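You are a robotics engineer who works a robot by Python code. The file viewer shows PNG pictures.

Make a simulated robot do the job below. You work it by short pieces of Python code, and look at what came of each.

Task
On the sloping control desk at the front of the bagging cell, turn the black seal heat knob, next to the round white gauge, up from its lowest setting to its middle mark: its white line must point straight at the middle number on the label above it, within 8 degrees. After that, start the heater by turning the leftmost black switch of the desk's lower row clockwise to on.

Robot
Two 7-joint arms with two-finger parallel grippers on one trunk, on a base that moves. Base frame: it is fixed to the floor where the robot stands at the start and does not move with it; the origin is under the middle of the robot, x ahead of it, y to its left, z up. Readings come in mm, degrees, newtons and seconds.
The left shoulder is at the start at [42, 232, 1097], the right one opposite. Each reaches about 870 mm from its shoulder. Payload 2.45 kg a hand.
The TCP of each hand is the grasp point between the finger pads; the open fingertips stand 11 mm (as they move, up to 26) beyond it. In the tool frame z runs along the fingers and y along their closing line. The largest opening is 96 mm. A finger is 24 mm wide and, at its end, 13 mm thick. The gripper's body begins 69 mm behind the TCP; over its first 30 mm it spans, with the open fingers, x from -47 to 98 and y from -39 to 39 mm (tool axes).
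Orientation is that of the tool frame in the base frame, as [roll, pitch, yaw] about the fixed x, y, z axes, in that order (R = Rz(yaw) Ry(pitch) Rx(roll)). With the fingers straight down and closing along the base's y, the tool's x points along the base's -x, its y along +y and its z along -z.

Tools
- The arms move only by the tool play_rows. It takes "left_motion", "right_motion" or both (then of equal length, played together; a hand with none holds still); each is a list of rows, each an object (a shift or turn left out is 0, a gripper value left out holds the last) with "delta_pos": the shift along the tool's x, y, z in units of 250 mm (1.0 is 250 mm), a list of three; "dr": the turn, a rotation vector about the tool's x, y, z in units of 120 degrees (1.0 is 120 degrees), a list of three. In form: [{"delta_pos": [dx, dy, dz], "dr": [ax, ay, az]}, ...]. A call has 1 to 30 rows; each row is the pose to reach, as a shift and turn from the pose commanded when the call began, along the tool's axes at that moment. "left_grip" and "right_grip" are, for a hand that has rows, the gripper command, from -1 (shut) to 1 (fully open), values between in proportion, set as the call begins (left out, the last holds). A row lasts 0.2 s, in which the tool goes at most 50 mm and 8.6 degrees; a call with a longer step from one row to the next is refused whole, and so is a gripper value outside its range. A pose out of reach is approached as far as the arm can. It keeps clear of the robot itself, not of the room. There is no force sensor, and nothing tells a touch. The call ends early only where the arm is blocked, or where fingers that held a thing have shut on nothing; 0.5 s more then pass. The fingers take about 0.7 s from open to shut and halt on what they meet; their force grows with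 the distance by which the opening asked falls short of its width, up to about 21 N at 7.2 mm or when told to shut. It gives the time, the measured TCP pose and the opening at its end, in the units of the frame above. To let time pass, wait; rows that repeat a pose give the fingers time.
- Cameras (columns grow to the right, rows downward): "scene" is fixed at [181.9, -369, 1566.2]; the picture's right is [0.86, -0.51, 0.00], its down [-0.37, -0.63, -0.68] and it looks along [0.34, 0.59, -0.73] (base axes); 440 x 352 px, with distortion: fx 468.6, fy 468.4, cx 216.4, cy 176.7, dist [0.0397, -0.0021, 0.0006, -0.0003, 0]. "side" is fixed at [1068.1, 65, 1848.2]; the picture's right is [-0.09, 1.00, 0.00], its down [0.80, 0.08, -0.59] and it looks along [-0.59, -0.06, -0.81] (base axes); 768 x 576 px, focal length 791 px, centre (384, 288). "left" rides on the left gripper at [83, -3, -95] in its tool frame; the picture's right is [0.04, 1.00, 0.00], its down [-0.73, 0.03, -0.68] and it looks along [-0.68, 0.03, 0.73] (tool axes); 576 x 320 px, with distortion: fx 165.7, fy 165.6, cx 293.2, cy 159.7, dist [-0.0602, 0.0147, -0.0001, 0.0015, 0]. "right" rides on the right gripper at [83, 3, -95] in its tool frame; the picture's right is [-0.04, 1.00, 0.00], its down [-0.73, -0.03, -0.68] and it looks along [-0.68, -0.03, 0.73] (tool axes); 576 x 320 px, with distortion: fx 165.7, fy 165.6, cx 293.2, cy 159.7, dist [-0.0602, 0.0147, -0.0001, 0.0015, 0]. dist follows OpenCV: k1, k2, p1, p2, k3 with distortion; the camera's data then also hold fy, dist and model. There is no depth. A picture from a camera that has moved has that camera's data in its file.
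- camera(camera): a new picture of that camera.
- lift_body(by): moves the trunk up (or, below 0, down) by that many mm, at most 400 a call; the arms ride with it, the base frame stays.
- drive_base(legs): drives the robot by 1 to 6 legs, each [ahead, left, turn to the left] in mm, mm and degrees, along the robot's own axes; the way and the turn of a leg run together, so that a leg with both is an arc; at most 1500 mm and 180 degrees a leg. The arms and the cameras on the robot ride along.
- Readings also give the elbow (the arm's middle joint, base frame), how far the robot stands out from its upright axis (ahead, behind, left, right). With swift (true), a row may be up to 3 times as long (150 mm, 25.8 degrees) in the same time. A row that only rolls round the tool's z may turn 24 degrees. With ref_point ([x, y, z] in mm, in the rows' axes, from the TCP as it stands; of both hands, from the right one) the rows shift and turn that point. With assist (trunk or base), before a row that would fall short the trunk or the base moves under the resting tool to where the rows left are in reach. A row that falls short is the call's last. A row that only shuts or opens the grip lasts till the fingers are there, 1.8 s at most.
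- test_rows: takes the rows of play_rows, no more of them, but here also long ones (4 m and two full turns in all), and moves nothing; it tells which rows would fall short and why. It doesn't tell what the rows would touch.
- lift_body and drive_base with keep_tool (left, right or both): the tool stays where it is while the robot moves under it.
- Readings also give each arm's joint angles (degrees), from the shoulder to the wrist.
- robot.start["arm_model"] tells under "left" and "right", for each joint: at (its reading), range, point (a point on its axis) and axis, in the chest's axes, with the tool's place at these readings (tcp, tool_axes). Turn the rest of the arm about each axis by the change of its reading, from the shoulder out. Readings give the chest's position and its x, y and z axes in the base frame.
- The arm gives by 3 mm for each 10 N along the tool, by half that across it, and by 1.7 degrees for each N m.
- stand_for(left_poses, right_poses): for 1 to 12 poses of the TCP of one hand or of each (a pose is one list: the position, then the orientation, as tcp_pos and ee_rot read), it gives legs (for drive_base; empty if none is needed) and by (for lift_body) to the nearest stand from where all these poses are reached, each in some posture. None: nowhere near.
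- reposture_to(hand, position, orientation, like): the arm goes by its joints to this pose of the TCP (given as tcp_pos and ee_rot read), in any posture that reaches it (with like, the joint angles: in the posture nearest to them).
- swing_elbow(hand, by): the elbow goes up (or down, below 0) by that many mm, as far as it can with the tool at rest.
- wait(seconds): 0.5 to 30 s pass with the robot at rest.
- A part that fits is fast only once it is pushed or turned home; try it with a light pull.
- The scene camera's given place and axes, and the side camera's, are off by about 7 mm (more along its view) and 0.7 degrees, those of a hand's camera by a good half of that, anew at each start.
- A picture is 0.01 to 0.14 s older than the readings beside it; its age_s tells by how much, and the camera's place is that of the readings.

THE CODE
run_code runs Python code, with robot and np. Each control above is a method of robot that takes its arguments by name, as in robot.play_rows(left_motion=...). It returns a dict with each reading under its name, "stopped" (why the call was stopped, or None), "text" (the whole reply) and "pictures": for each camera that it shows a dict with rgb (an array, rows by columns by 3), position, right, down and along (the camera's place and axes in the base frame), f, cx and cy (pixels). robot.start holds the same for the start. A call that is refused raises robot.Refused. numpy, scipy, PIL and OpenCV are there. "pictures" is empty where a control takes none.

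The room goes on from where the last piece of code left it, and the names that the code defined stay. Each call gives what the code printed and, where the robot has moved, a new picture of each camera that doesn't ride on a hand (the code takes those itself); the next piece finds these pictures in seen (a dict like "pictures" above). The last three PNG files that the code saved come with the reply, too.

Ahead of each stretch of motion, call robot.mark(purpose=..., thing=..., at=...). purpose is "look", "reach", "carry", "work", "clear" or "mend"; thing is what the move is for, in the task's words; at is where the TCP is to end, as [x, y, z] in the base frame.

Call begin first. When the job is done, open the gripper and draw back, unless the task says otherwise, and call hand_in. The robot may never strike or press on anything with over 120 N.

Request:
begin()

```text
The code runs in /workdir/runs/start0.
t: 0.0
left_tcp_pos: [594.1, 198.1, 1054.4]
left_ee_rot: [180.0, 0.1, -179.9]
left_finger_gap: 96.3
left_joint angles: [120.4, 30.1, -102.7, 71.4, 109.6, -96.3, 40.2]
left_elbow: [330.7, 379.0, 1218.8]
right_tcp_pos: [512.0, -166.9, 1128.8]
right_ee_rot: [-180.0, 0.0, 180.0]
right_finger_gap: 96.1
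right_joint angles: [113.6, 32.5, -74.5, 85.5, -76.1, 115.3, -121.9]
right_elbow: [331.2, -390.6, 1196.7]
trunk travel left (down, up): [-266.0, 300.0]
robot x, y, heading: [3.1, -1.6, 0.0]
stands out: [647.0, 305.0, 455.0, 469.0]
chest position: [27.4, 0.6, 1098.0]
chest axes: [[0.9937, 0.0, -0.1125], [0.0, 1.0, -0.0001], [0.1125, 0.0001, 0.9937]]
at 0 s; pictures: scene, side
```

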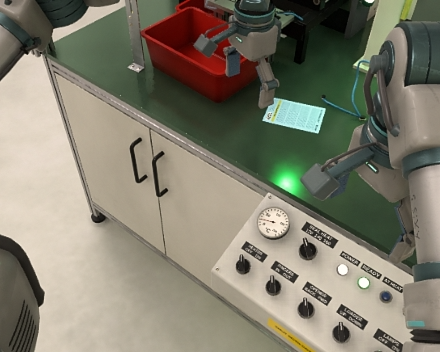

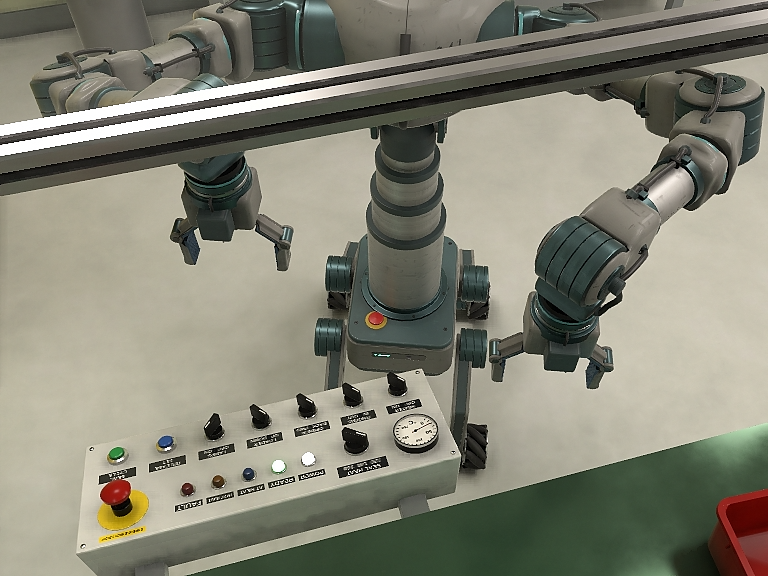

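```python
from PIL import Image
import cv2
print(robot.start.keys())
P=robot.start['pictures']
for k,v in P.items(): print(k,{a:b for a,b in v.items() if a!='rgb'})
def crop(p,box,s,name):
    im=Image.fromarray(p['rgb']).crop(box); im=im.resize((im.width*s,im.height*s),Image.BICUBIC); im.save(name)
crop(P['scene'],(220,190,420,352),6,'a.png')
crop(P['side'],(280,355,470,495),6,'b.png')
r=robot.camera(camera='right'); l=robot.camera(camera='left')
R0=r['pictures']['right'];L0=l['pictures']['left']
print({a:b for a,b in R0.items() if a!='rgb'})
Image.fromarray(np.vstack([R0['rgb'],L0['rgb']])).resize((1152,1280),Image.BICUBIC).save('c.png')
print(robot.start['arm_model'])
```

```text
dict_keys(['stopped', 'text', 't', 'left_tcp_pos', 'left_ee_rot', 'left_finger_gap', 'left_joint angles', 'left_elbow', 'right_tcp_pos', 'right_ee_rot', 'right_finger_gap', 'right_joint angles', 'right_elbow', 'trunk travel left (down, up)', 'robot x, y, heading', 'stands out', 'chest position', 'chest axes', 'pictures', 'arm_model'])
scene {'position': array([ 181.9, -369. , 1566.2]), 'right': array([ 0.8631, -0.5051,  0.    ]), 'down': array([-0.3702, -0.6325, -0.6804]), 'along': array([ 0.3436,  0.5872, -0.7329]), 'f': 468.6, 'cx': 216.4, 'cy': 176.7, 'fy': 468.4, 'dist': array([ 0.0397, -0.0021,  0.0006, -0.0003,  0.    ]), 'model': 'radial', 'age_s': 0.11}
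right {'position': array([ 429.3, -165. , 1224.9]), 'right': array([4.020e-02, 9.992e-01, 4.000e-04]), 'down': array([ 0.7358, -0.0298,  0.6766]), 'along': array([ 0.676 , -0.0269, -0.7364]), 'f': 165.7, 'cx': 293.2, 'cy': 159.7, 'fy': 165.6, 'dist': array([-0.0602,  0.0147, -0.0001,  0.0015,  0.    ]), 'model': 'radial', 'age_s': 0.098}
left {'position': array([ 512.1,  194.8, 1149.1]), 'right': array([-4.240e-02,  9.991e-01, -5.000e-04]), 'down': array([0.7333, 0.0314, 0.6792]), 'along': array([ 0.6786,  0.0284, -0.734 ]), 'f': 165.7, 'cx': 293.2, 'cy': 159.7, 'fy': 165.6, 'dist': array([-0.0602,  0.0147, -0.0001,  0.0015,  0.    ]), 'model': 'radial', 'age_s': 0.092}
side {'position': array([1068.1,   65. , 1848.2]), 'right': array([-0.0937,  0.9956,  0.    ]), 'down': array([ 0.804 ,  0.0757, -0.5897]), 'along': array([-0.5871, -0.0553, -0.8076]), 'f': 791.3, 'cx': 384.0, 'cy': 288.0, 'age_s': 0.096}
{'position': array([ 429.3, -165. , 1224.9]), 'right': array([4.020e-02, 9.992e-01, 4.000e-04]), 'down': array([ 0.7358, -0.0298,  0.6766]), 'along': array([ 0.676 , -0.0269, -0.7364]), 'f': 165.7, 'cx': 293.2, 'cy': 159.7, 'fy': 165.6, 'dist': array([-0.0602,  0.0147, -0.0001,  0.0015,  0.    ]), 'model': 'radial', 'age_s': 0.098}
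{'left': {'at': [120.35, 30.07, -102.68, 71.42, 109.59, -96.27, 40.21], 'range': [[-66.0, 170.0], [-23.0, 147.0], [-147.0, 147.0], [2.0, 144.0], [-164.0, 164.0], [-115.0, 115.0], [-172.0, 172.0]], 'point': [[14.2, 161.4, 0.8], [14.2, 232.3, 0.8], [90.9, 283.9, 46.2], [285.9, 378.6, 154.0], [377.4, 336.3, 186.2], [537.3, 198.3, 228.8], [543.7, 198.3, 174.2]], 'axis': [[0.0, -1.0, -0.0001], [-0.5098, 0.0, 0.8603], [-0.7445, -0.5011, -0.4412], [0.4027, 0.1901, -0.8954], [-0.7419, 0.6407, -0.1977], [-0.6401, -0.7646, -0.0756], [-0.1174, 0.0, 0.9931]], 'slides': [False, False, False, False, False, False, False], 'tcp': [561.5, 198.3, 23.6], 'tool_axes': [[-0.9931, -0.0014, -0.1174], [-0.0014, 1.0, -0.0002], [0.1174, 0.0, -0.9931]]}, 'right': {'at': [113.56, 32.54, -74.48, 85.55, -76.14, 115.27, -121.85], 'range': [[-66.0, 170.0], [-23.0, 147.0], [-147.0, 147.0], [2.0, 144.0], [-164.0, 164.0], [-115.0, 115.0], [-172.0, 172.0]], 'point': [[14.2, -161.5, 0.8], [14.2, -232.4, 0.8], [93.6, -287.8, 35.9], [289.9, -392.4, 131.6], [355.5, -332.7, 189.5], [447.0, -167.3, 292.8], [453.3, -167.3, 238.1]], 'axis': [[0.0, -1.0, -0.0001], [0.4044, 0.0001, -0.9146], [0.771, -0.5379, 0.3409], [-0.5213, -0.2257, 0.823], [0.4246, 0.768, 0.4795], [-0.8436, 0.5279, -0.0986], [0.1162, 0.0002, -0.9932]], 'slides': [False, False, False, False, False, False, False], 'tcp': [471.0, -167.3, 87.6], 'tool_axes': [[-0.9932, 0.0002, -0.1162], [0.0002, 1.0, 0.0002], [0.1162, 0.0002, -0.9932]]}}
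at 0 s; pictures: a.png, b.png, c.png
```

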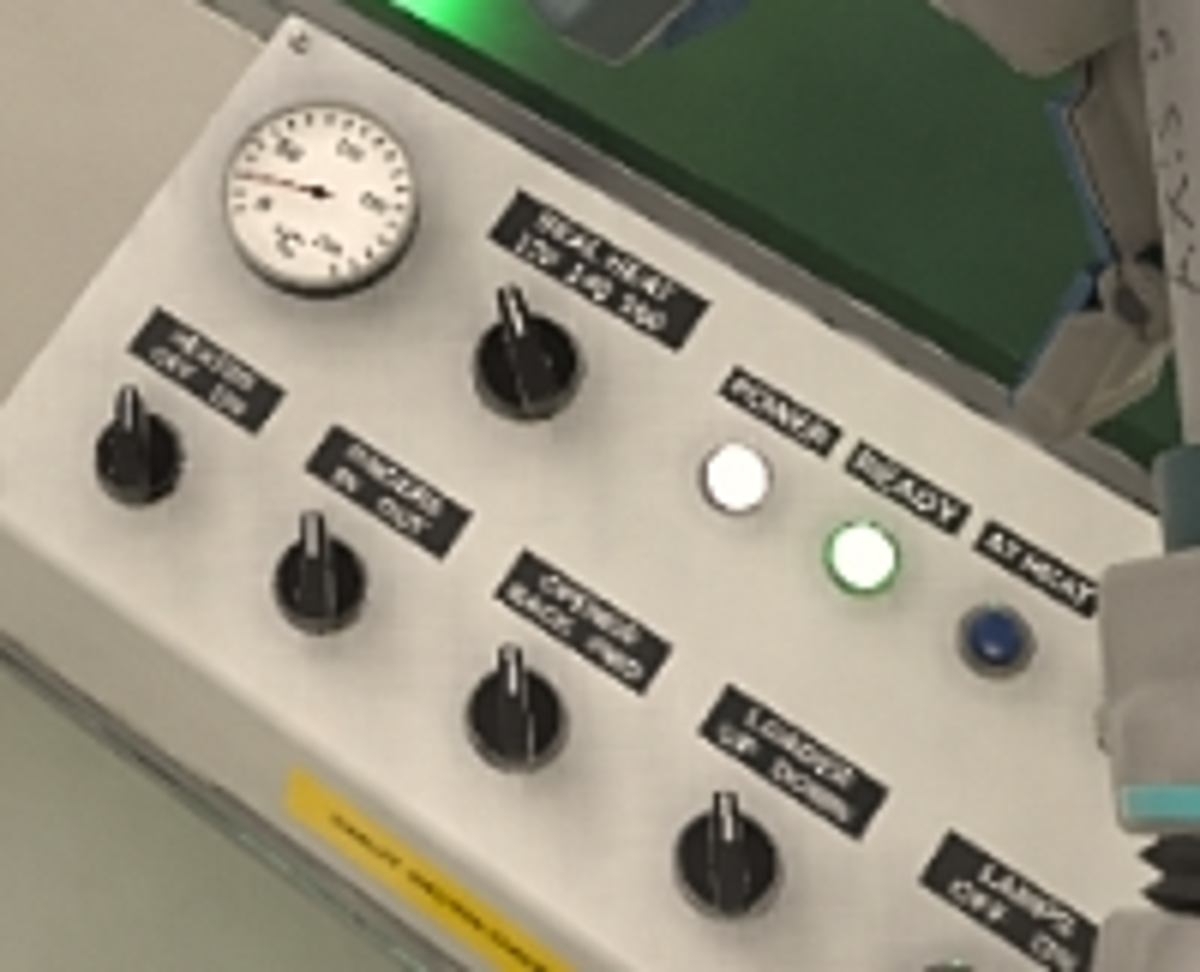

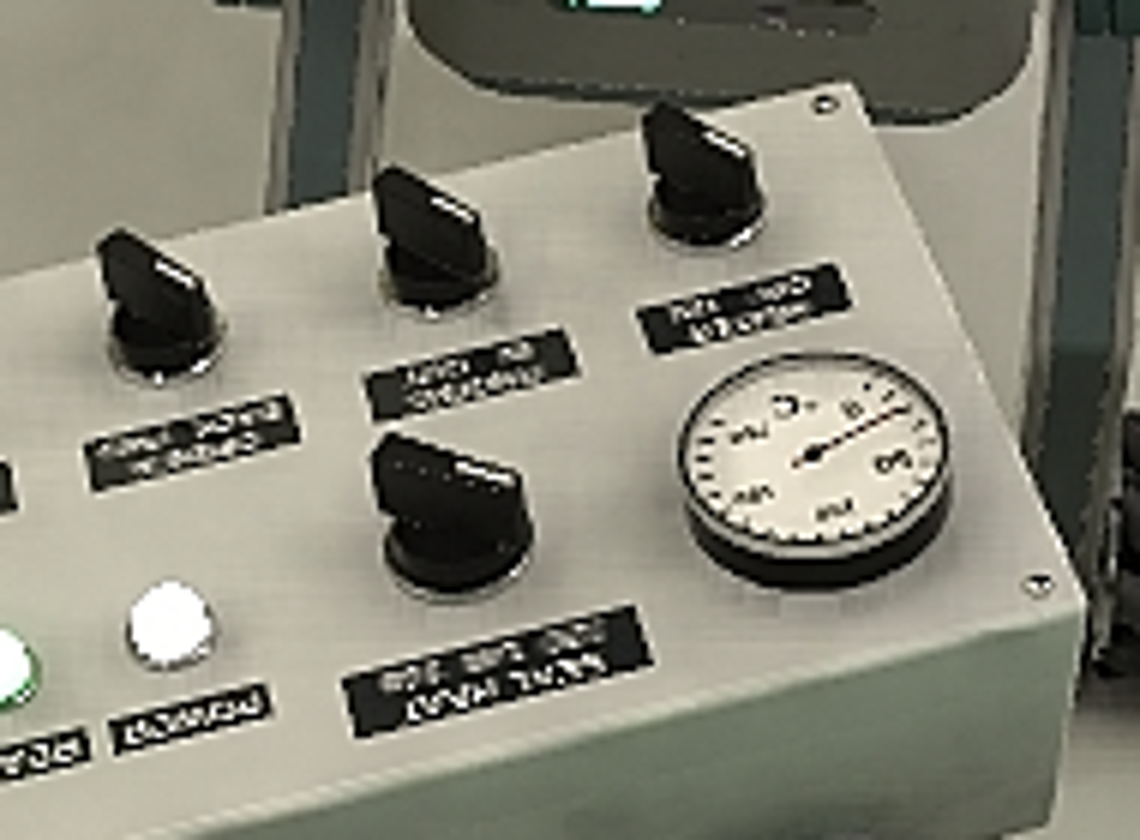

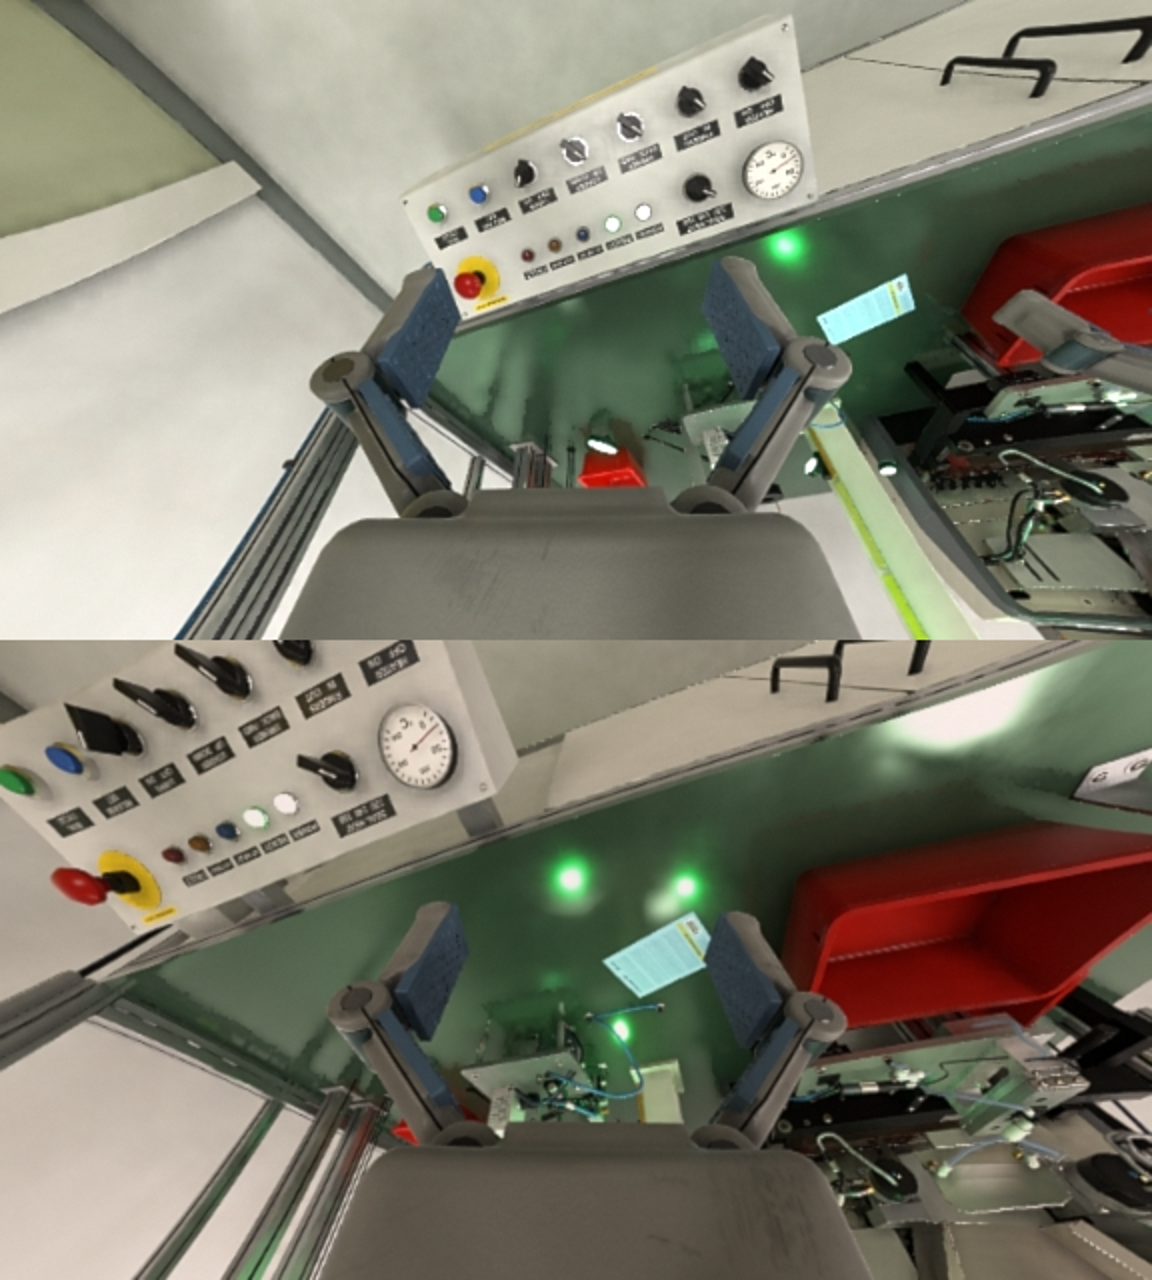

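```python
def avg(cam,n=6):
    ps=[robot.camera(camera=cam)['pictures'][cam] for _ in range(n)]
    p=dict(ps[-1]); p['rgb']=np.mean([q['rgb'].astype(float) for q in ps],0).round().astype(np.uint8); return p
V0={c:avg(c) for c in ['scene','side','left','right']}
from PIL import ImageDraw
def cropg(p,box,s,name,step=10,pts=None):
    im=Image.fromarray(p['rgb']).crop(box); im=im.resize((im.width*s,im.height*s),Image.LANCZOS)
    d=ImageDraw.Draw(im)
    for x in range((box[0]//step+1)*step,box[2],step):
        X=(x-box[0]+.5)*s; d.line([X,0,X,8],fill=(255,0,0)); d.text((X+2,8),str(x),fill=(255,0,0))
    for y in range((box[1]//step+1)*step,box[3],step):
        Y=(y-box[1]+.5)*s; d.line([0,Y,8,Y],fill=(255,0,0)); d.text((10,Y-4),str(y),fill=(255,0,0))
    if pts is not None:
        for q in pts:
            X=(q[0]-box[0]+.5)*s;Y=(q[1]-box[1]+.5)*s; d.ellipse([X-2,Y-2,X+2,Y+2],fill=(255,0,255))
    im.save(name)
cropg(V0['right'],(190,0,420,170),6,'a.png')
cropg(V0['left'],(0,0,270,160),5,'b.png')
cropg(V0['side'],(70,355,470,576),4,'c.png',20)
```

```text
at 0 s; pictures: a.png, b.png, c.png
```

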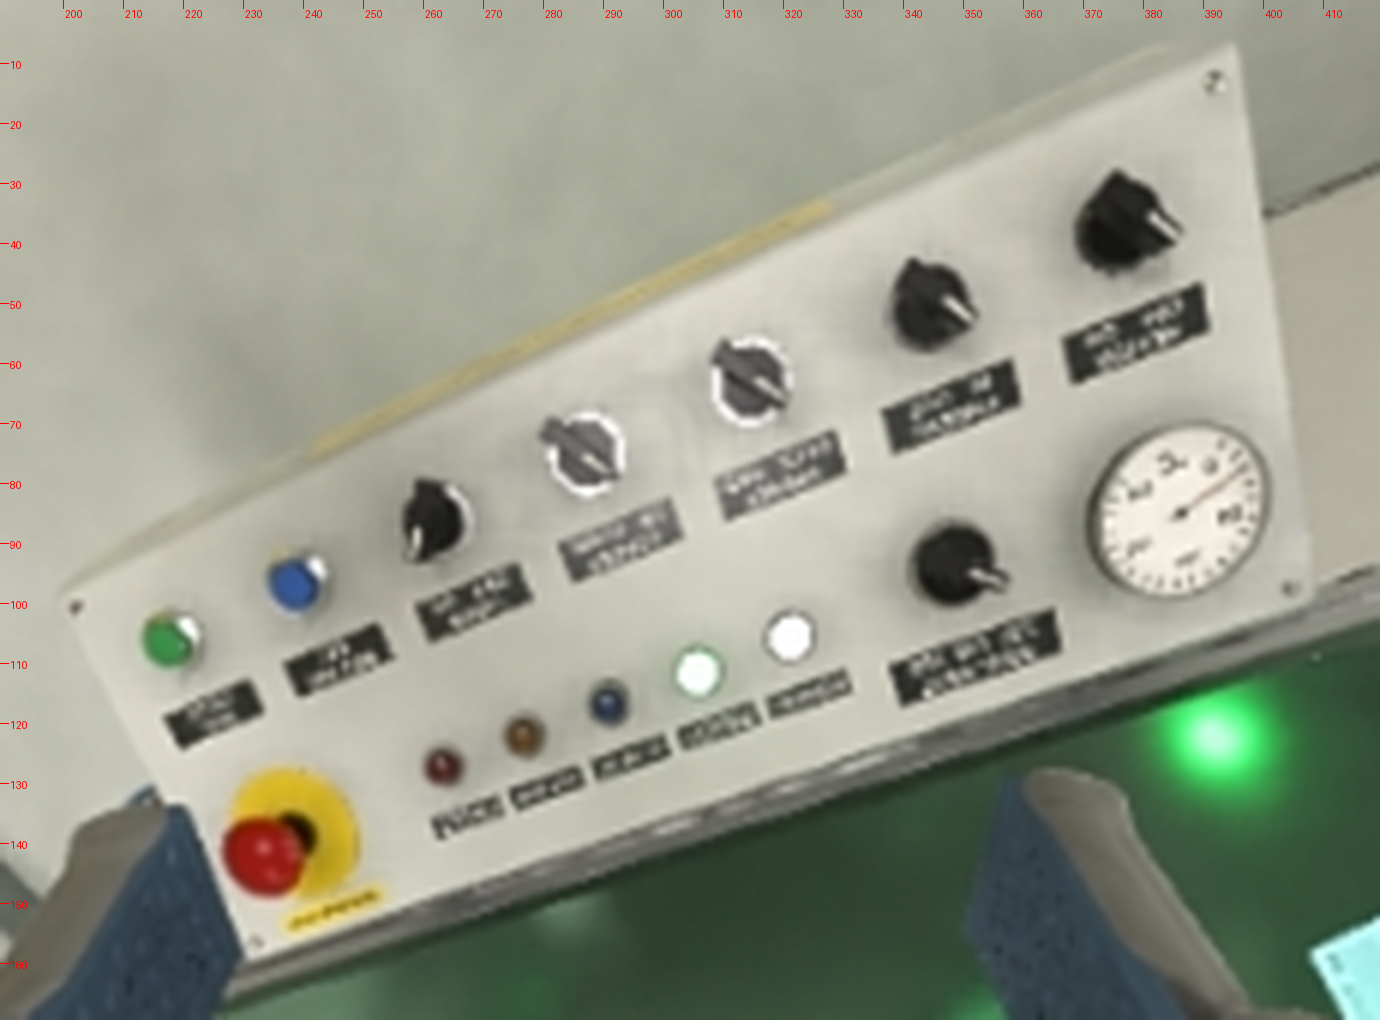

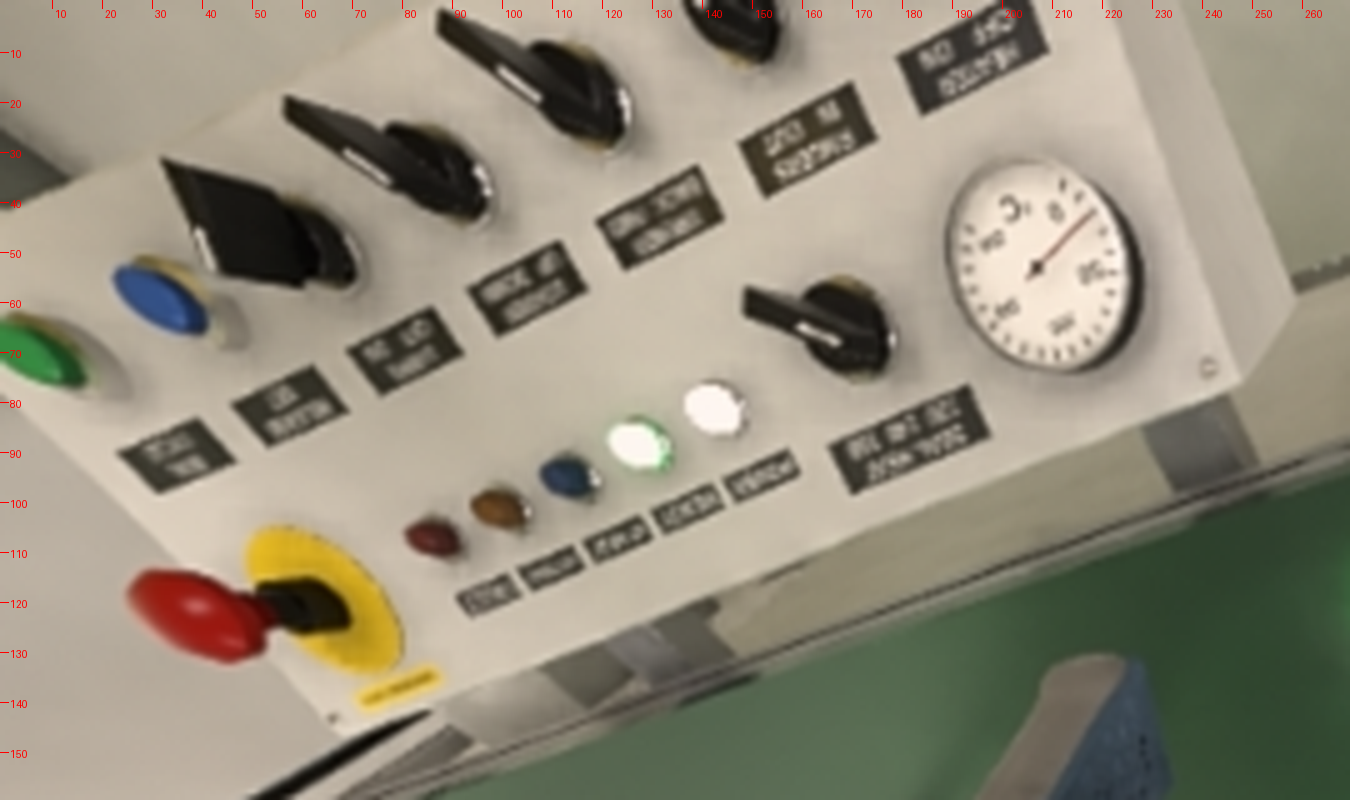

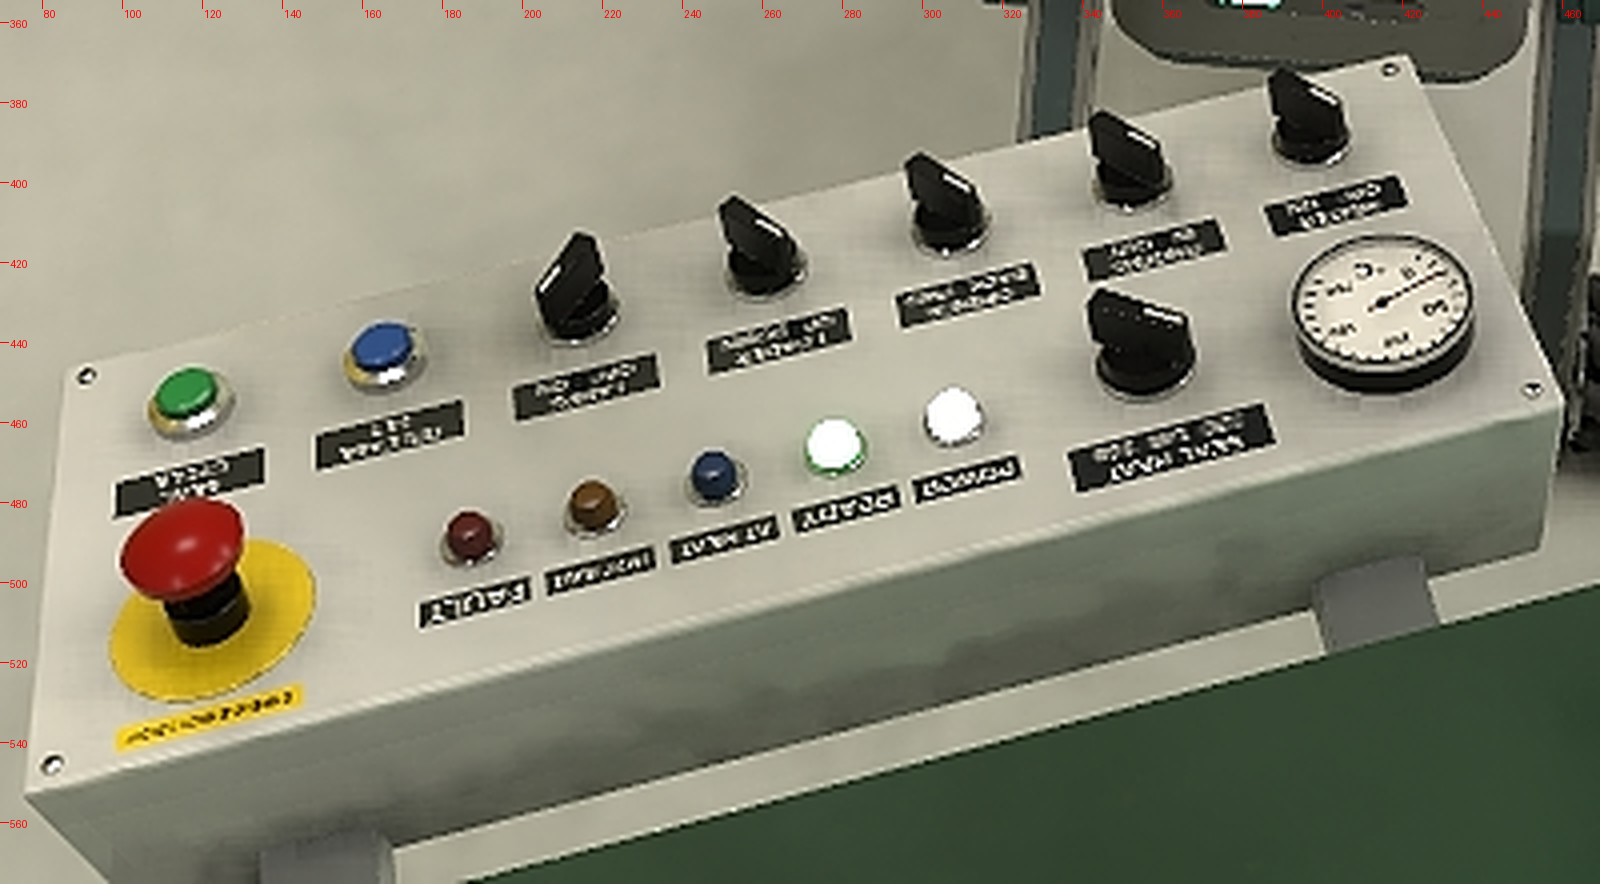

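```python
cropg(V0['scene'],(200,180,420,352),6,'a.png')
cropg(V0['side'],(325,360,470,490),9,'b.png')
cropg(V0['right'],(325,0,420,125),10,'c.png')
```

```text
at 0 s; pictures: a.png, b.png, c.png
```

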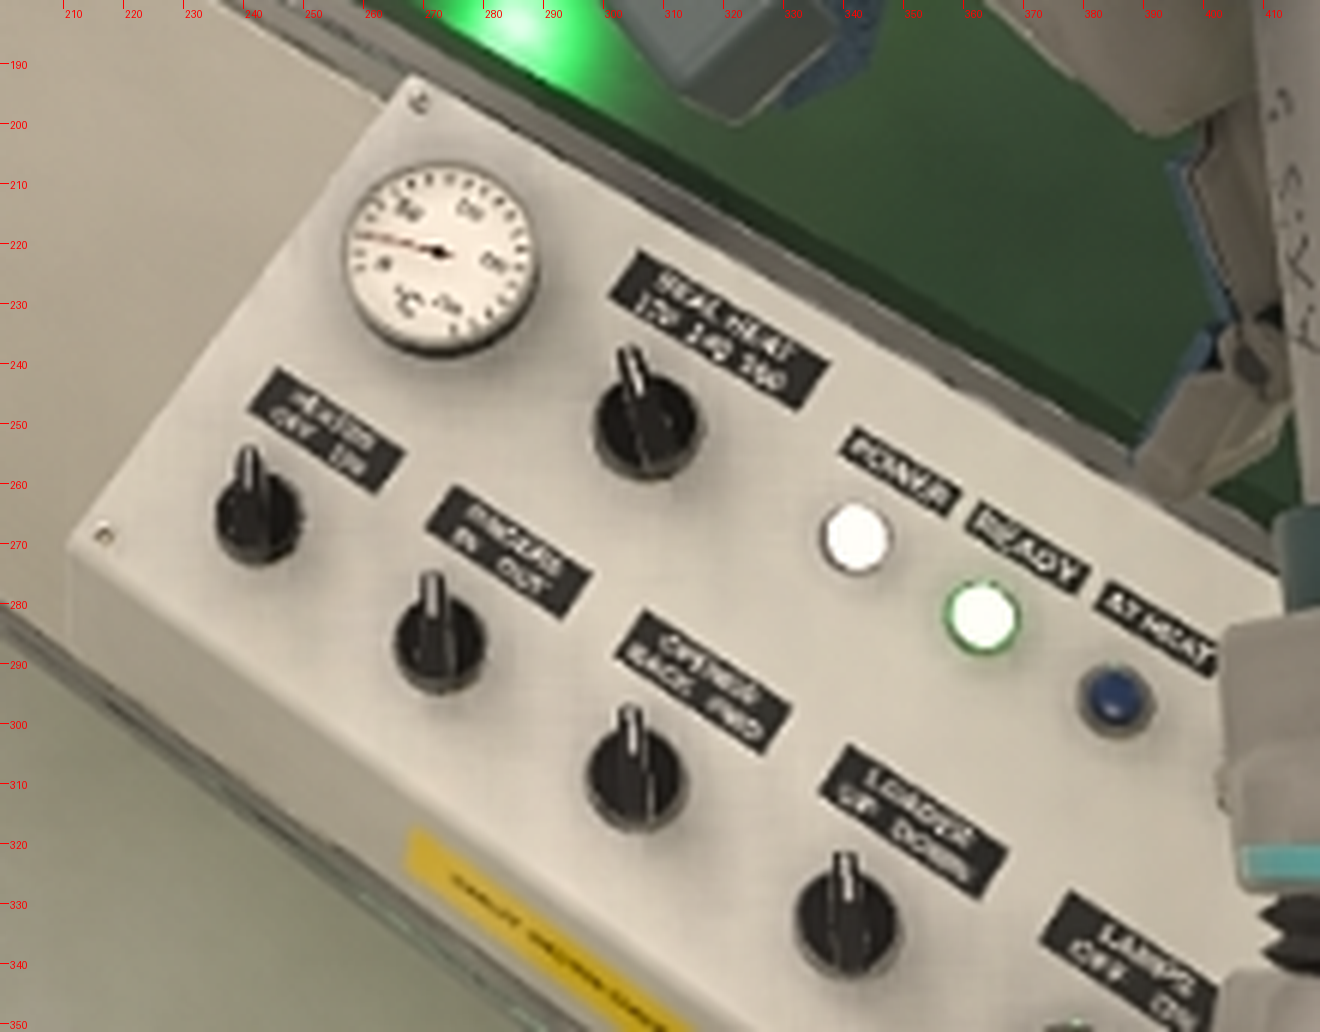

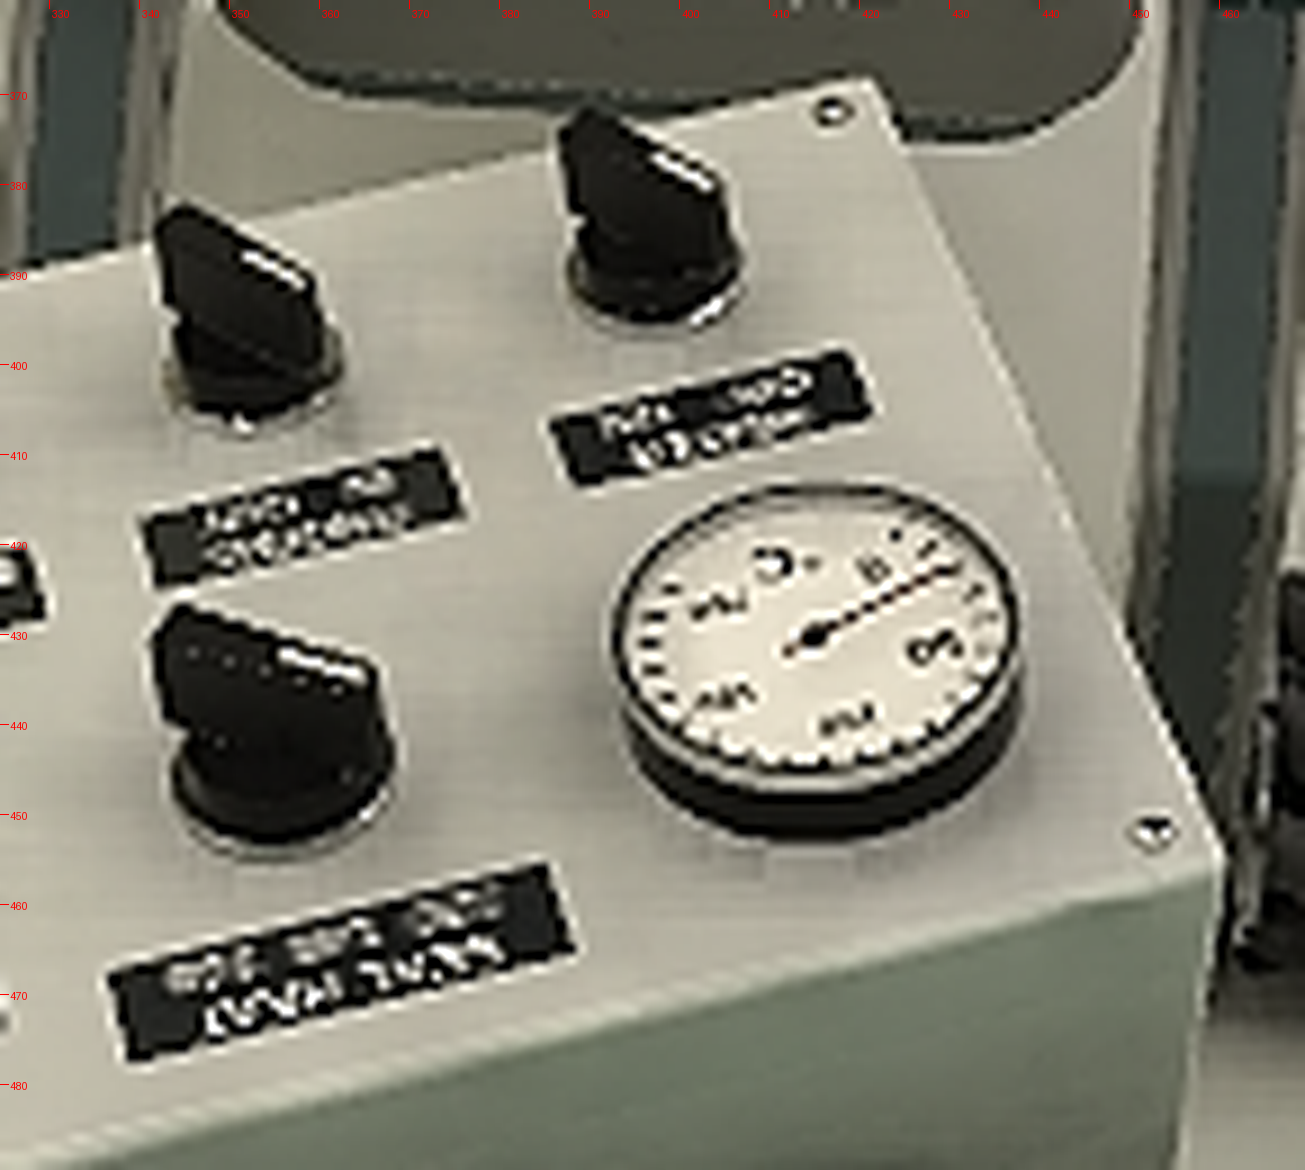

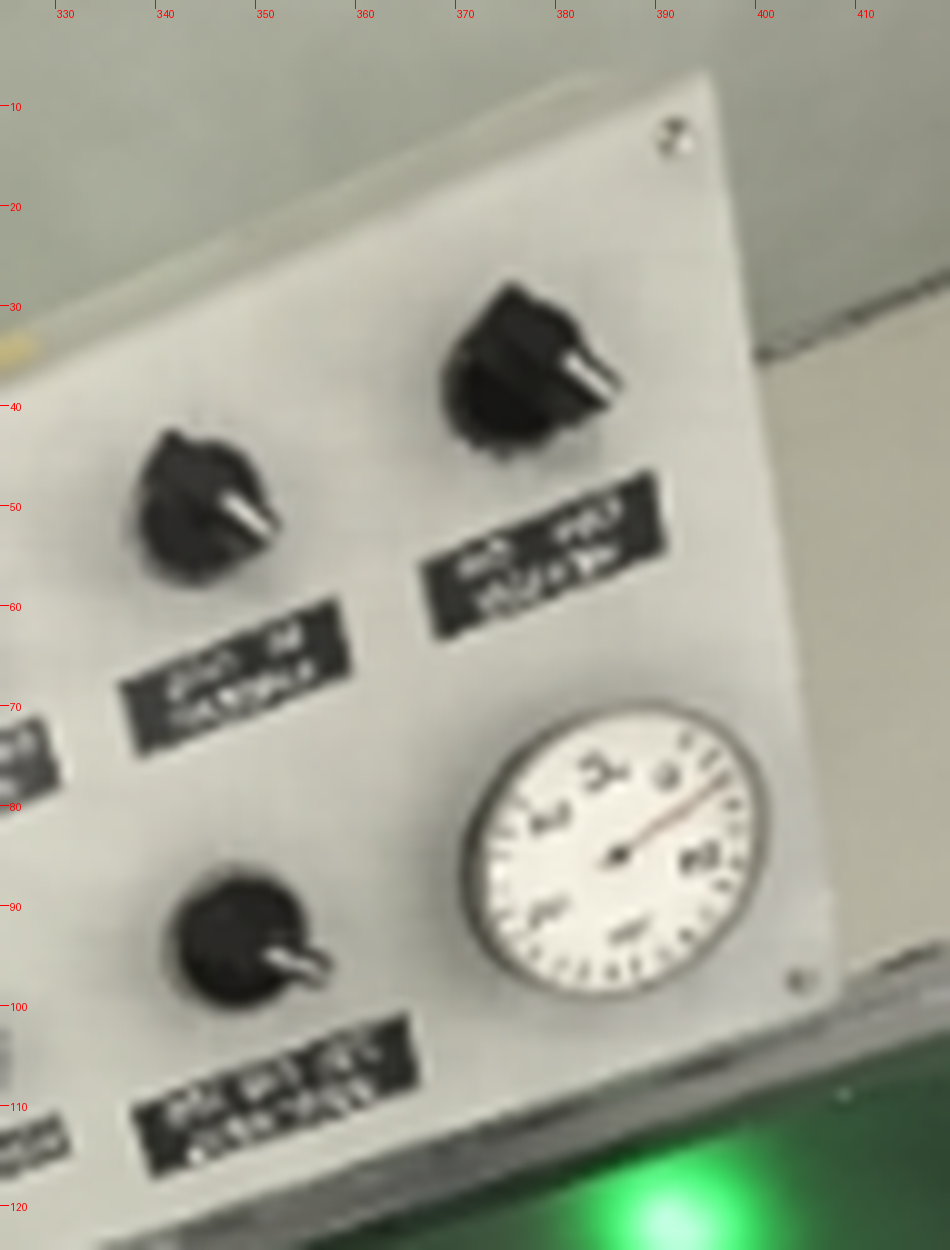

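```python
from scipy.spatial.transform import Rotation as Rot
from scipy.optimize import least_squares
obs=[]
def add(view,org,s,d):
    for k,v in d.items():
        obs.append((view,k,np.array([org[0]+v[0]/s-.5,org[1]+v[1]/s-.5])))
def lab(n,**k): return {n+'_'+a:b for a,b in k.items()}
add('scene',(200,180),6,{'scr_TL':(420,101),'scr_BL':(104,536),**lab('seal',TL=(640,248),TR=(831,363),BR=(800,411),BL=(608,295)),**lab('heat',TL=(278,366),TR=(407,452),BR=(377,494),BL=(247,408)),**lab('fing',TL=(455,484),TR=(594,574),BR=(563,619),BL=(425,526)),**lab('open',TL=(645,609),TR=(794,708),BR=(765,755),BL=(614,655)),**lab('load',TL=(849,743),TR=(1010,851),BR=(980,900),BL=(818,791)),'*g':(438,252),'*ko':(627,349),'*ki':(640,391),'*ho':(249,449),'*hi':(253,487)})
add('side',(325,360),9,{'scr_BL':(831,111),'scr_TL':(1153,832),**lab('seal',BL=(548,862),TL=(577,951),TR=(127,1064),BR=(106,973)),**lab('heat',BL=(850,348),TL=(876,414),TR=(575,489),BR=(548,421)),**lab('fing',BL=(441,448),TL=(466,517),TR=(158,591),BR=(138,520)),'*g':(815,636),'*ko':(364,674),'*ki':(280,654),'*ho':(713,186),'*hi':(654,156)})
add('side',(70,355),4,{'scr_BR':(87,376),'scr_TR':(52,765),**lab('open',BL=(1034,263),TL=(1041,294),TR=(900,329),BR=(895,297)),**lab('load',BL=(848,308),TL=(853,340),TR=(709,376),BR=(706,343)),**lab('lamp',BL=(658,354),TL=(661,386),TR=(515,421),BR=(513,388)),**lab('rel',BL=(464,401),TL=(464,434),TR=(316,470),BR=(316,436)),**lab('cyc',BL=(265,448),TL=(264,482),TR=(113,518),BR=(115,484))})
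add('right',(325,0),10,{'scr_BL':(676,138),'scr_TL':(801,981),**lab('seal',BL=(409,1012),TL=(422,1086),TR=(152,1181),BR=(130,1108)),**lab('heat',BL=(655,469),TL=(668,550),TR=(436,643),BR=(418,564)),**lab('fing',BL=(338,596),TL=(354,674),TR=(138,759),BR=(117,683)),'*g':(618,855),'*ko':(322,972),'*ki':(268,955),'*ho':(612,392),'*hi':(566,359)})
add('right',(190,0),6,{'scr_BR':(76,607),'scr_TR':(256,941),**lab('open',BL=(838,430),TL=(848,473),TR=(727,521),BR=(714,479)),**lab('load',BL=(672,498),TL=(685,537),TR=(572,584),BR=(557,545)),**lab('lamp',BL=(519,562),TL=(534,599),TR=(430,643),BR=(414,605)),**lab('rel',BL=(380,622),TL=(396,657),TR=(300,698),BR=(283,663)),**lab('cyc',BL=(249,678),TL=(265,712),TR=(181,750),BR=(163,716))})
add('left',(0,0),5,{'scr_TL':(1209,367),'scr_TR':(333,718),**lab('seal',BL=(971,384),TL=(992,435),TR=(852,496),BR=(827,447)),**lab('heat',TL=(1050,52),TR=(922,116),BR=(895,56)),**lab('fing',BL=(853,81),TL=(879,138),TR=(766,199),BR=(737,146)),**lab('open',BL=(699,165),TL=(725,217),TR=(626,271),BR=(595,221)),**lab('load',BL=(561,240),TL=(589,289),TR=(499,338),BR=(467,292)),**lab('lamp',BL=(433,306),TL=(465,352),TR=(380,397),BR=(346,353)),**lab('rel',BL=(315,365),TL=(350,408),TR=(269,448),BR=(231,407)),**lab('cyc',BL=(199,418),TL=(238,459),TR=(158,494),BR=(117,454)),'*g':(1036,268),'*ko':(838,342),'*ki':(797,325)})
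def camR(p):
    M=np.array([p['right'],p['down'],p['along']],float).T
    U,_,Vt=np.linalg.svd(M); return U@Vt
def corrected(p,c):
    q=dict(p); M=camR(p); q['position']=np.array(p['position'])+M@c[:3]
    M=M@Rot.from_rotvec(np.radians(c[3:])).as_matrix(); q['right'],q['down'],q['along']=M.T; return q
def proj(p,X):
    X=np.atleast_2d(X); c=(X-p['position'])@camR(p); x=c[:,0]/c[:,2]; y=c[:,1]/c[:,2]
    if 'dist' in p:
        k1,k2,p1,p2,k3=p['dist']; r2=x*x+y*y; g=1+k1*r2+k2*r2**2+k3*r2**3
        x,y=x*g+2*p1*x*y+p2*(r2+2*x*x), y*g+p1*(r2+2*y*y)+2*p2*x*y
    return np.stack([p['f']*x+p['cx'],p.get('fy',p['f'])*y+p['cy']],1)
def ray(p,uv):
    K=np.array([[p['f'],0,p['cx']],[0,p.get('fy',p['f']),p['cy']],[0,0,1]])
    n=cv2.undistortPointsIter(np.array([[uv]],float),K,np.array(p.get('dist',np.zeros(5)),float),None,None,(3,100,1e-9))[0,0]
    d=camR(p)@np.array([n[0],n[1],1]); return d/np.linalg.norm(d)
def tri(l):
    A=np.zeros((3,3));b=np.zeros(3)
    for p,uv in l:
        d=ray(p,uv);M=np.eye(3)-np.outer(d,d);A+=M;b+=M@p['position']
    return np.linalg.solve(A,b)
views=dict(V0); camof={k:k for k in V0}
def BA():
    names=sorted({k for _,k,_ in obs}); cams=['scene','side','left','right']
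    X0=np.array([tri([(views[v],uv) for v,k,uv in obs if k==n]) for n in names])
    pl=[i for i,n in enumerate(names) if n[0]!='*' and not n.startswith('scr')]
    A=np.c_[X0[pl,:2],np.ones(len(pl))]; co=np.linalg.lstsq(A,X0[pl,2],rcond=None)[0]
    vs=sorted({v for v,_,_ in obs})
    idx={v:([names.index(k) for w,k,_ in obs if w==v],np.array([uv for w,_,uv in obs if w==v])) for v in vs}
    def res(z):
        C=z[:24].reshape(4,6); co=z[24:27]; X=z[27:].reshape(-1,3); r=[]
        for v in vs:
            r.append(((proj(corrected(views[v],C[cams.index(camof[v])]),X[idx[v][0]])-idx[v][1])/.35).ravel())
        for i,c in enumerate(cams):
            s=np.array([4,4,7,.4,.4,.4])*(1 if i<2 else .55); r.append(C[i]/s)
        r.append((X[pl,:2]@co[:2]+co[2]-X[pl,2])/.2)
        return np.concatenate(r)
    s=least_squares(res,np.r_[np.zeros(24),co,X0.ravel()],loss='soft_l1',f_scale=2,x_scale='jac')
    z=s.x; print('rms',np.sqrt(np.mean(s.fun**2)))
    return dict(zip(cams,z[:24].reshape(4,6))),z[24:27],dict(zip(names,z[27:].reshape(-1,3)))
np.set_printoptions(precision=2,suppress=True,linewidth=150)
def frame():
    global N,U,Vv,O
    N=np.array([-co[0],-co[1],1]);N/=np.linalg.norm(N)
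    U=X['cyc_TR']+X['cyc_BR']-X['heat_TL']-X['heat_BL']+X['scr_TR']+X['scr_BR']-X['scr_TL']-X['scr_BL'];U-=N*(U@N);U/=np.linalg.norm(U);Vv=np.cross(N,U)
    O=np.mean([X['seal_'+k] for k in ['TL','TR','BL','BR']],0)
    print('N',N*100,'U',U*100,'V',Vv*100,'O',O,'tilt',np.degrees(np.arccos(N[2])))
C,co,X=BA();print(C);frame()
def loc(x): return np.array([(x-O)@U,(x-O)@Vv,(x-O)@N])
def glob(u,v,n=0): return O+u*U+v*Vv+n*N
for k,v in X.items(): print(k,v,loc(v))
```

```text
rms 0.4382165950267195
{'scene': array([ 2.09, -0.16, -1.22, -0.38,  0.44,  0.06]), 'side': array([-1.92, -3.95, -6.1 ,  0.07, -0.41,  0.46]), 'left': array([-0.58, -0.93, -0.15,  0.26,  0.04,  0.03]), 'right': array([ 1.71,  0.02,  2.78, -0.09,  0.22,  0.04])}
N [-32.12 -11.61  93.99] U [ 34.27 -93.94   0.11] V [88.28 32.25 34.15] O [626.71 -18.33 826.47] tilt 19.968560420520216
*g [566.47  50.47 828.48] [-85.28 -30.31  13.25]
*hi [471.75  16.93 809.63] [ -86.25 -131.19   29.84]
*ho [477.6   27.57 811.7 ] [ -94.24 -121.89   28.68]
*ki [582.73 -32.14 841.13] [ -2.08 -38.28  29.5 ]
*ko [586.88 -18.59 843.79] [-13.39 -29.34  29.1 ]
cyc_BL [ 639.74 -345.87  790.48] [ 312.13 -106.4     0.02]
cyc_BR [ 657.96 -395.06  790.59] [ 364.59 -106.14   -0.02]
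cyc_TL [ 654.53 -340.42  796.17] [312.09 -89.65  -0.01]
cyc_TR [ 672.66 -389.4   796.33] [364.32 -89.38  -0.  ]
fing_BL [518.92 -14.19 790.14] [ -40.87 -106.24   -0.01]
fing_BR [536.86 -63.06 790.26] [  11.19 -106.12    0.01]
fing_TL [533.99  -8.65 795.93] [-40.9  -89.17  -0.05]
fing_TR [552.05 -57.36 796.1 ] [ 11.05 -88.88  -0.03]
heat_BL [494.43  52.26 789.99] [-111.69 -106.49   -0.  ]
heat_BR [512.33   3.02 790.05] [ -59.29 -106.53    0.02]
heat_TL [509.83  57.62 795.92] [-111.44  -89.14    0.01]
heat_TR [527.6    8.89 795.95] [-59.57 -89.15  -0.02]
lamp_BL [ 591.3  -212.57  790.41] [ 170.31 -106.21    0.03]
lamp_BR [ 609.5  -261.91  790.51] [ 222.89 -106.02    0.01]
lamp_TL [ 606.04 -207.27  796.08] [170.38 -89.55   0.01]
lamp_TR [ 624.44 -256.45  796.29] [222.89 -89.1    0.01]
load_BL [ 567.26 -146.24  790.36] [  99.75 -106.06    0.01]
load_BR [ 585.5  -195.52  790.47] [ 152.3  -105.81   -0.03]
load_TL [ 582.15 -141.08  796.1 ] [100.01 -89.29   0.01]
load_TR [ 600.44 -190.21  796.18] [152.44 -88.97  -0.08]
open_BL [543.03 -80.14 790.24] [  29.35 -106.19   -0.01]
open_BR [ 561.01 -129.44  790.28] [  81.83 -106.19   -0.02]
open_TL [557.99 -75.07 795.99] [ 29.72 -89.38   0.01]
open_TR [ 576.06 -123.99  796.03] [ 81.87 -89.18  -0.07]
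rel_BL [ 615.56 -278.77  790.51] [ 240.81 -106.11    0.02]
rel_BR [ 633.92 -328.35  790.64] [ 293.67 -105.84   -0.  ]
rel_TL [ 630.33 -273.64  796.14] [241.06 -89.49  -0.03]
rel_TR [ 648.7  -322.74  796.35] [293.48 -89.03  -0.03]
scr_BL [436.56  45.96 768.89] [-125.63 -166.81   -0.52]
scr_BR [ 609.15 -427.78  769.74] [ 378.57 -166.91   -0.14]
scr_TL [596.5  104.95 831.03] [-126.16   14.64   -0.33]
scr_TR [ 769.24 -369.02  832.  ] [378.31  14.64   0.14]
seal_BL [606.11  11.86 823.16] [-35.42  -9.59  -0.  ]
seal_BR [630.38 -54.54 823.26] [35.27 -9.53  0.  ]
seal_TL [622.96  17.74 829.65] [-35.17   9.4    0.  ]
seal_TR [647.4  -48.38 829.82] [35.32  9.71 -0.  ]
at 0 s; pictures: none, as the robot has not moved
```

```python
def rect(p,u0,u1,v0,v1,n,s=8,grid=10,marks=()):
    us=np.arange(u0,u1,1/s)+.5/s; vs=np.arange(v1,v0,-1/s)-.5/s
    uu,vv=np.meshgrid(us,vs); W=O+uu[...,None]*U+vv[...,None]*Vv+n*N
    q=proj(p,W.reshape(-1,3)).reshape(*uu.shape,2).astype(np.float32)
    im=cv2.remap(p['rgb'],q[...,0],q[...,1],cv2.INTER_CUBIC)
    im=(255*(im/255.)**.6).astype(np.uint8)
    im=Image.fromarray(im); d=ImageDraw.Draw(im)
    for u in range(int(np.ceil(u0/grid))*grid,int(u1),grid):
        x=(u-u0)*s; d.line([x,0,x,8],fill=(255,0,0)); d.text((x+2,8),str(u),fill=(255,0,0))
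    for v in range(int(np.ceil(v0/grid))*grid,int(v1),grid):
        y=(v1-v)*s; d.line([0,y,8,y],fill=(255,0,0)); d.text((10,y-4),str(v),fill=(255,0,0))
    for m in marks:
        x=(m[0]-u0)*s;y=(v1-m[1])*s; d.ellipse([x-2,y-2,x+2,y+2],fill=(255,0,255))
        if len(m)>2: d.ellipse([x-m[2]*s,y-m[2]*s,x+m[2]*s,y+m[2]*s],outline=(255,0,255))
    return np.array(im)
VC={k:corrected(V0[k],C[k]) for k in V0}
Image.fromarray(np.vstack([np.hstack([rect(VC[c],-40,40,-70,15,n,5,marks=[(0,-40,17)]) for c in VC]) for n in (0,29)])).save('a.png')
Image.fromarray(np.vstack([np.hstack([rect(VC[c],-125,-45,-165,-80,n,5,marks=[(-85.5,-133,15)]) for c in ['scene','side','right']]) for n in (0,29)])).save('b.png')
```

```text
at 0 s; pictures: a.png, b.png
```

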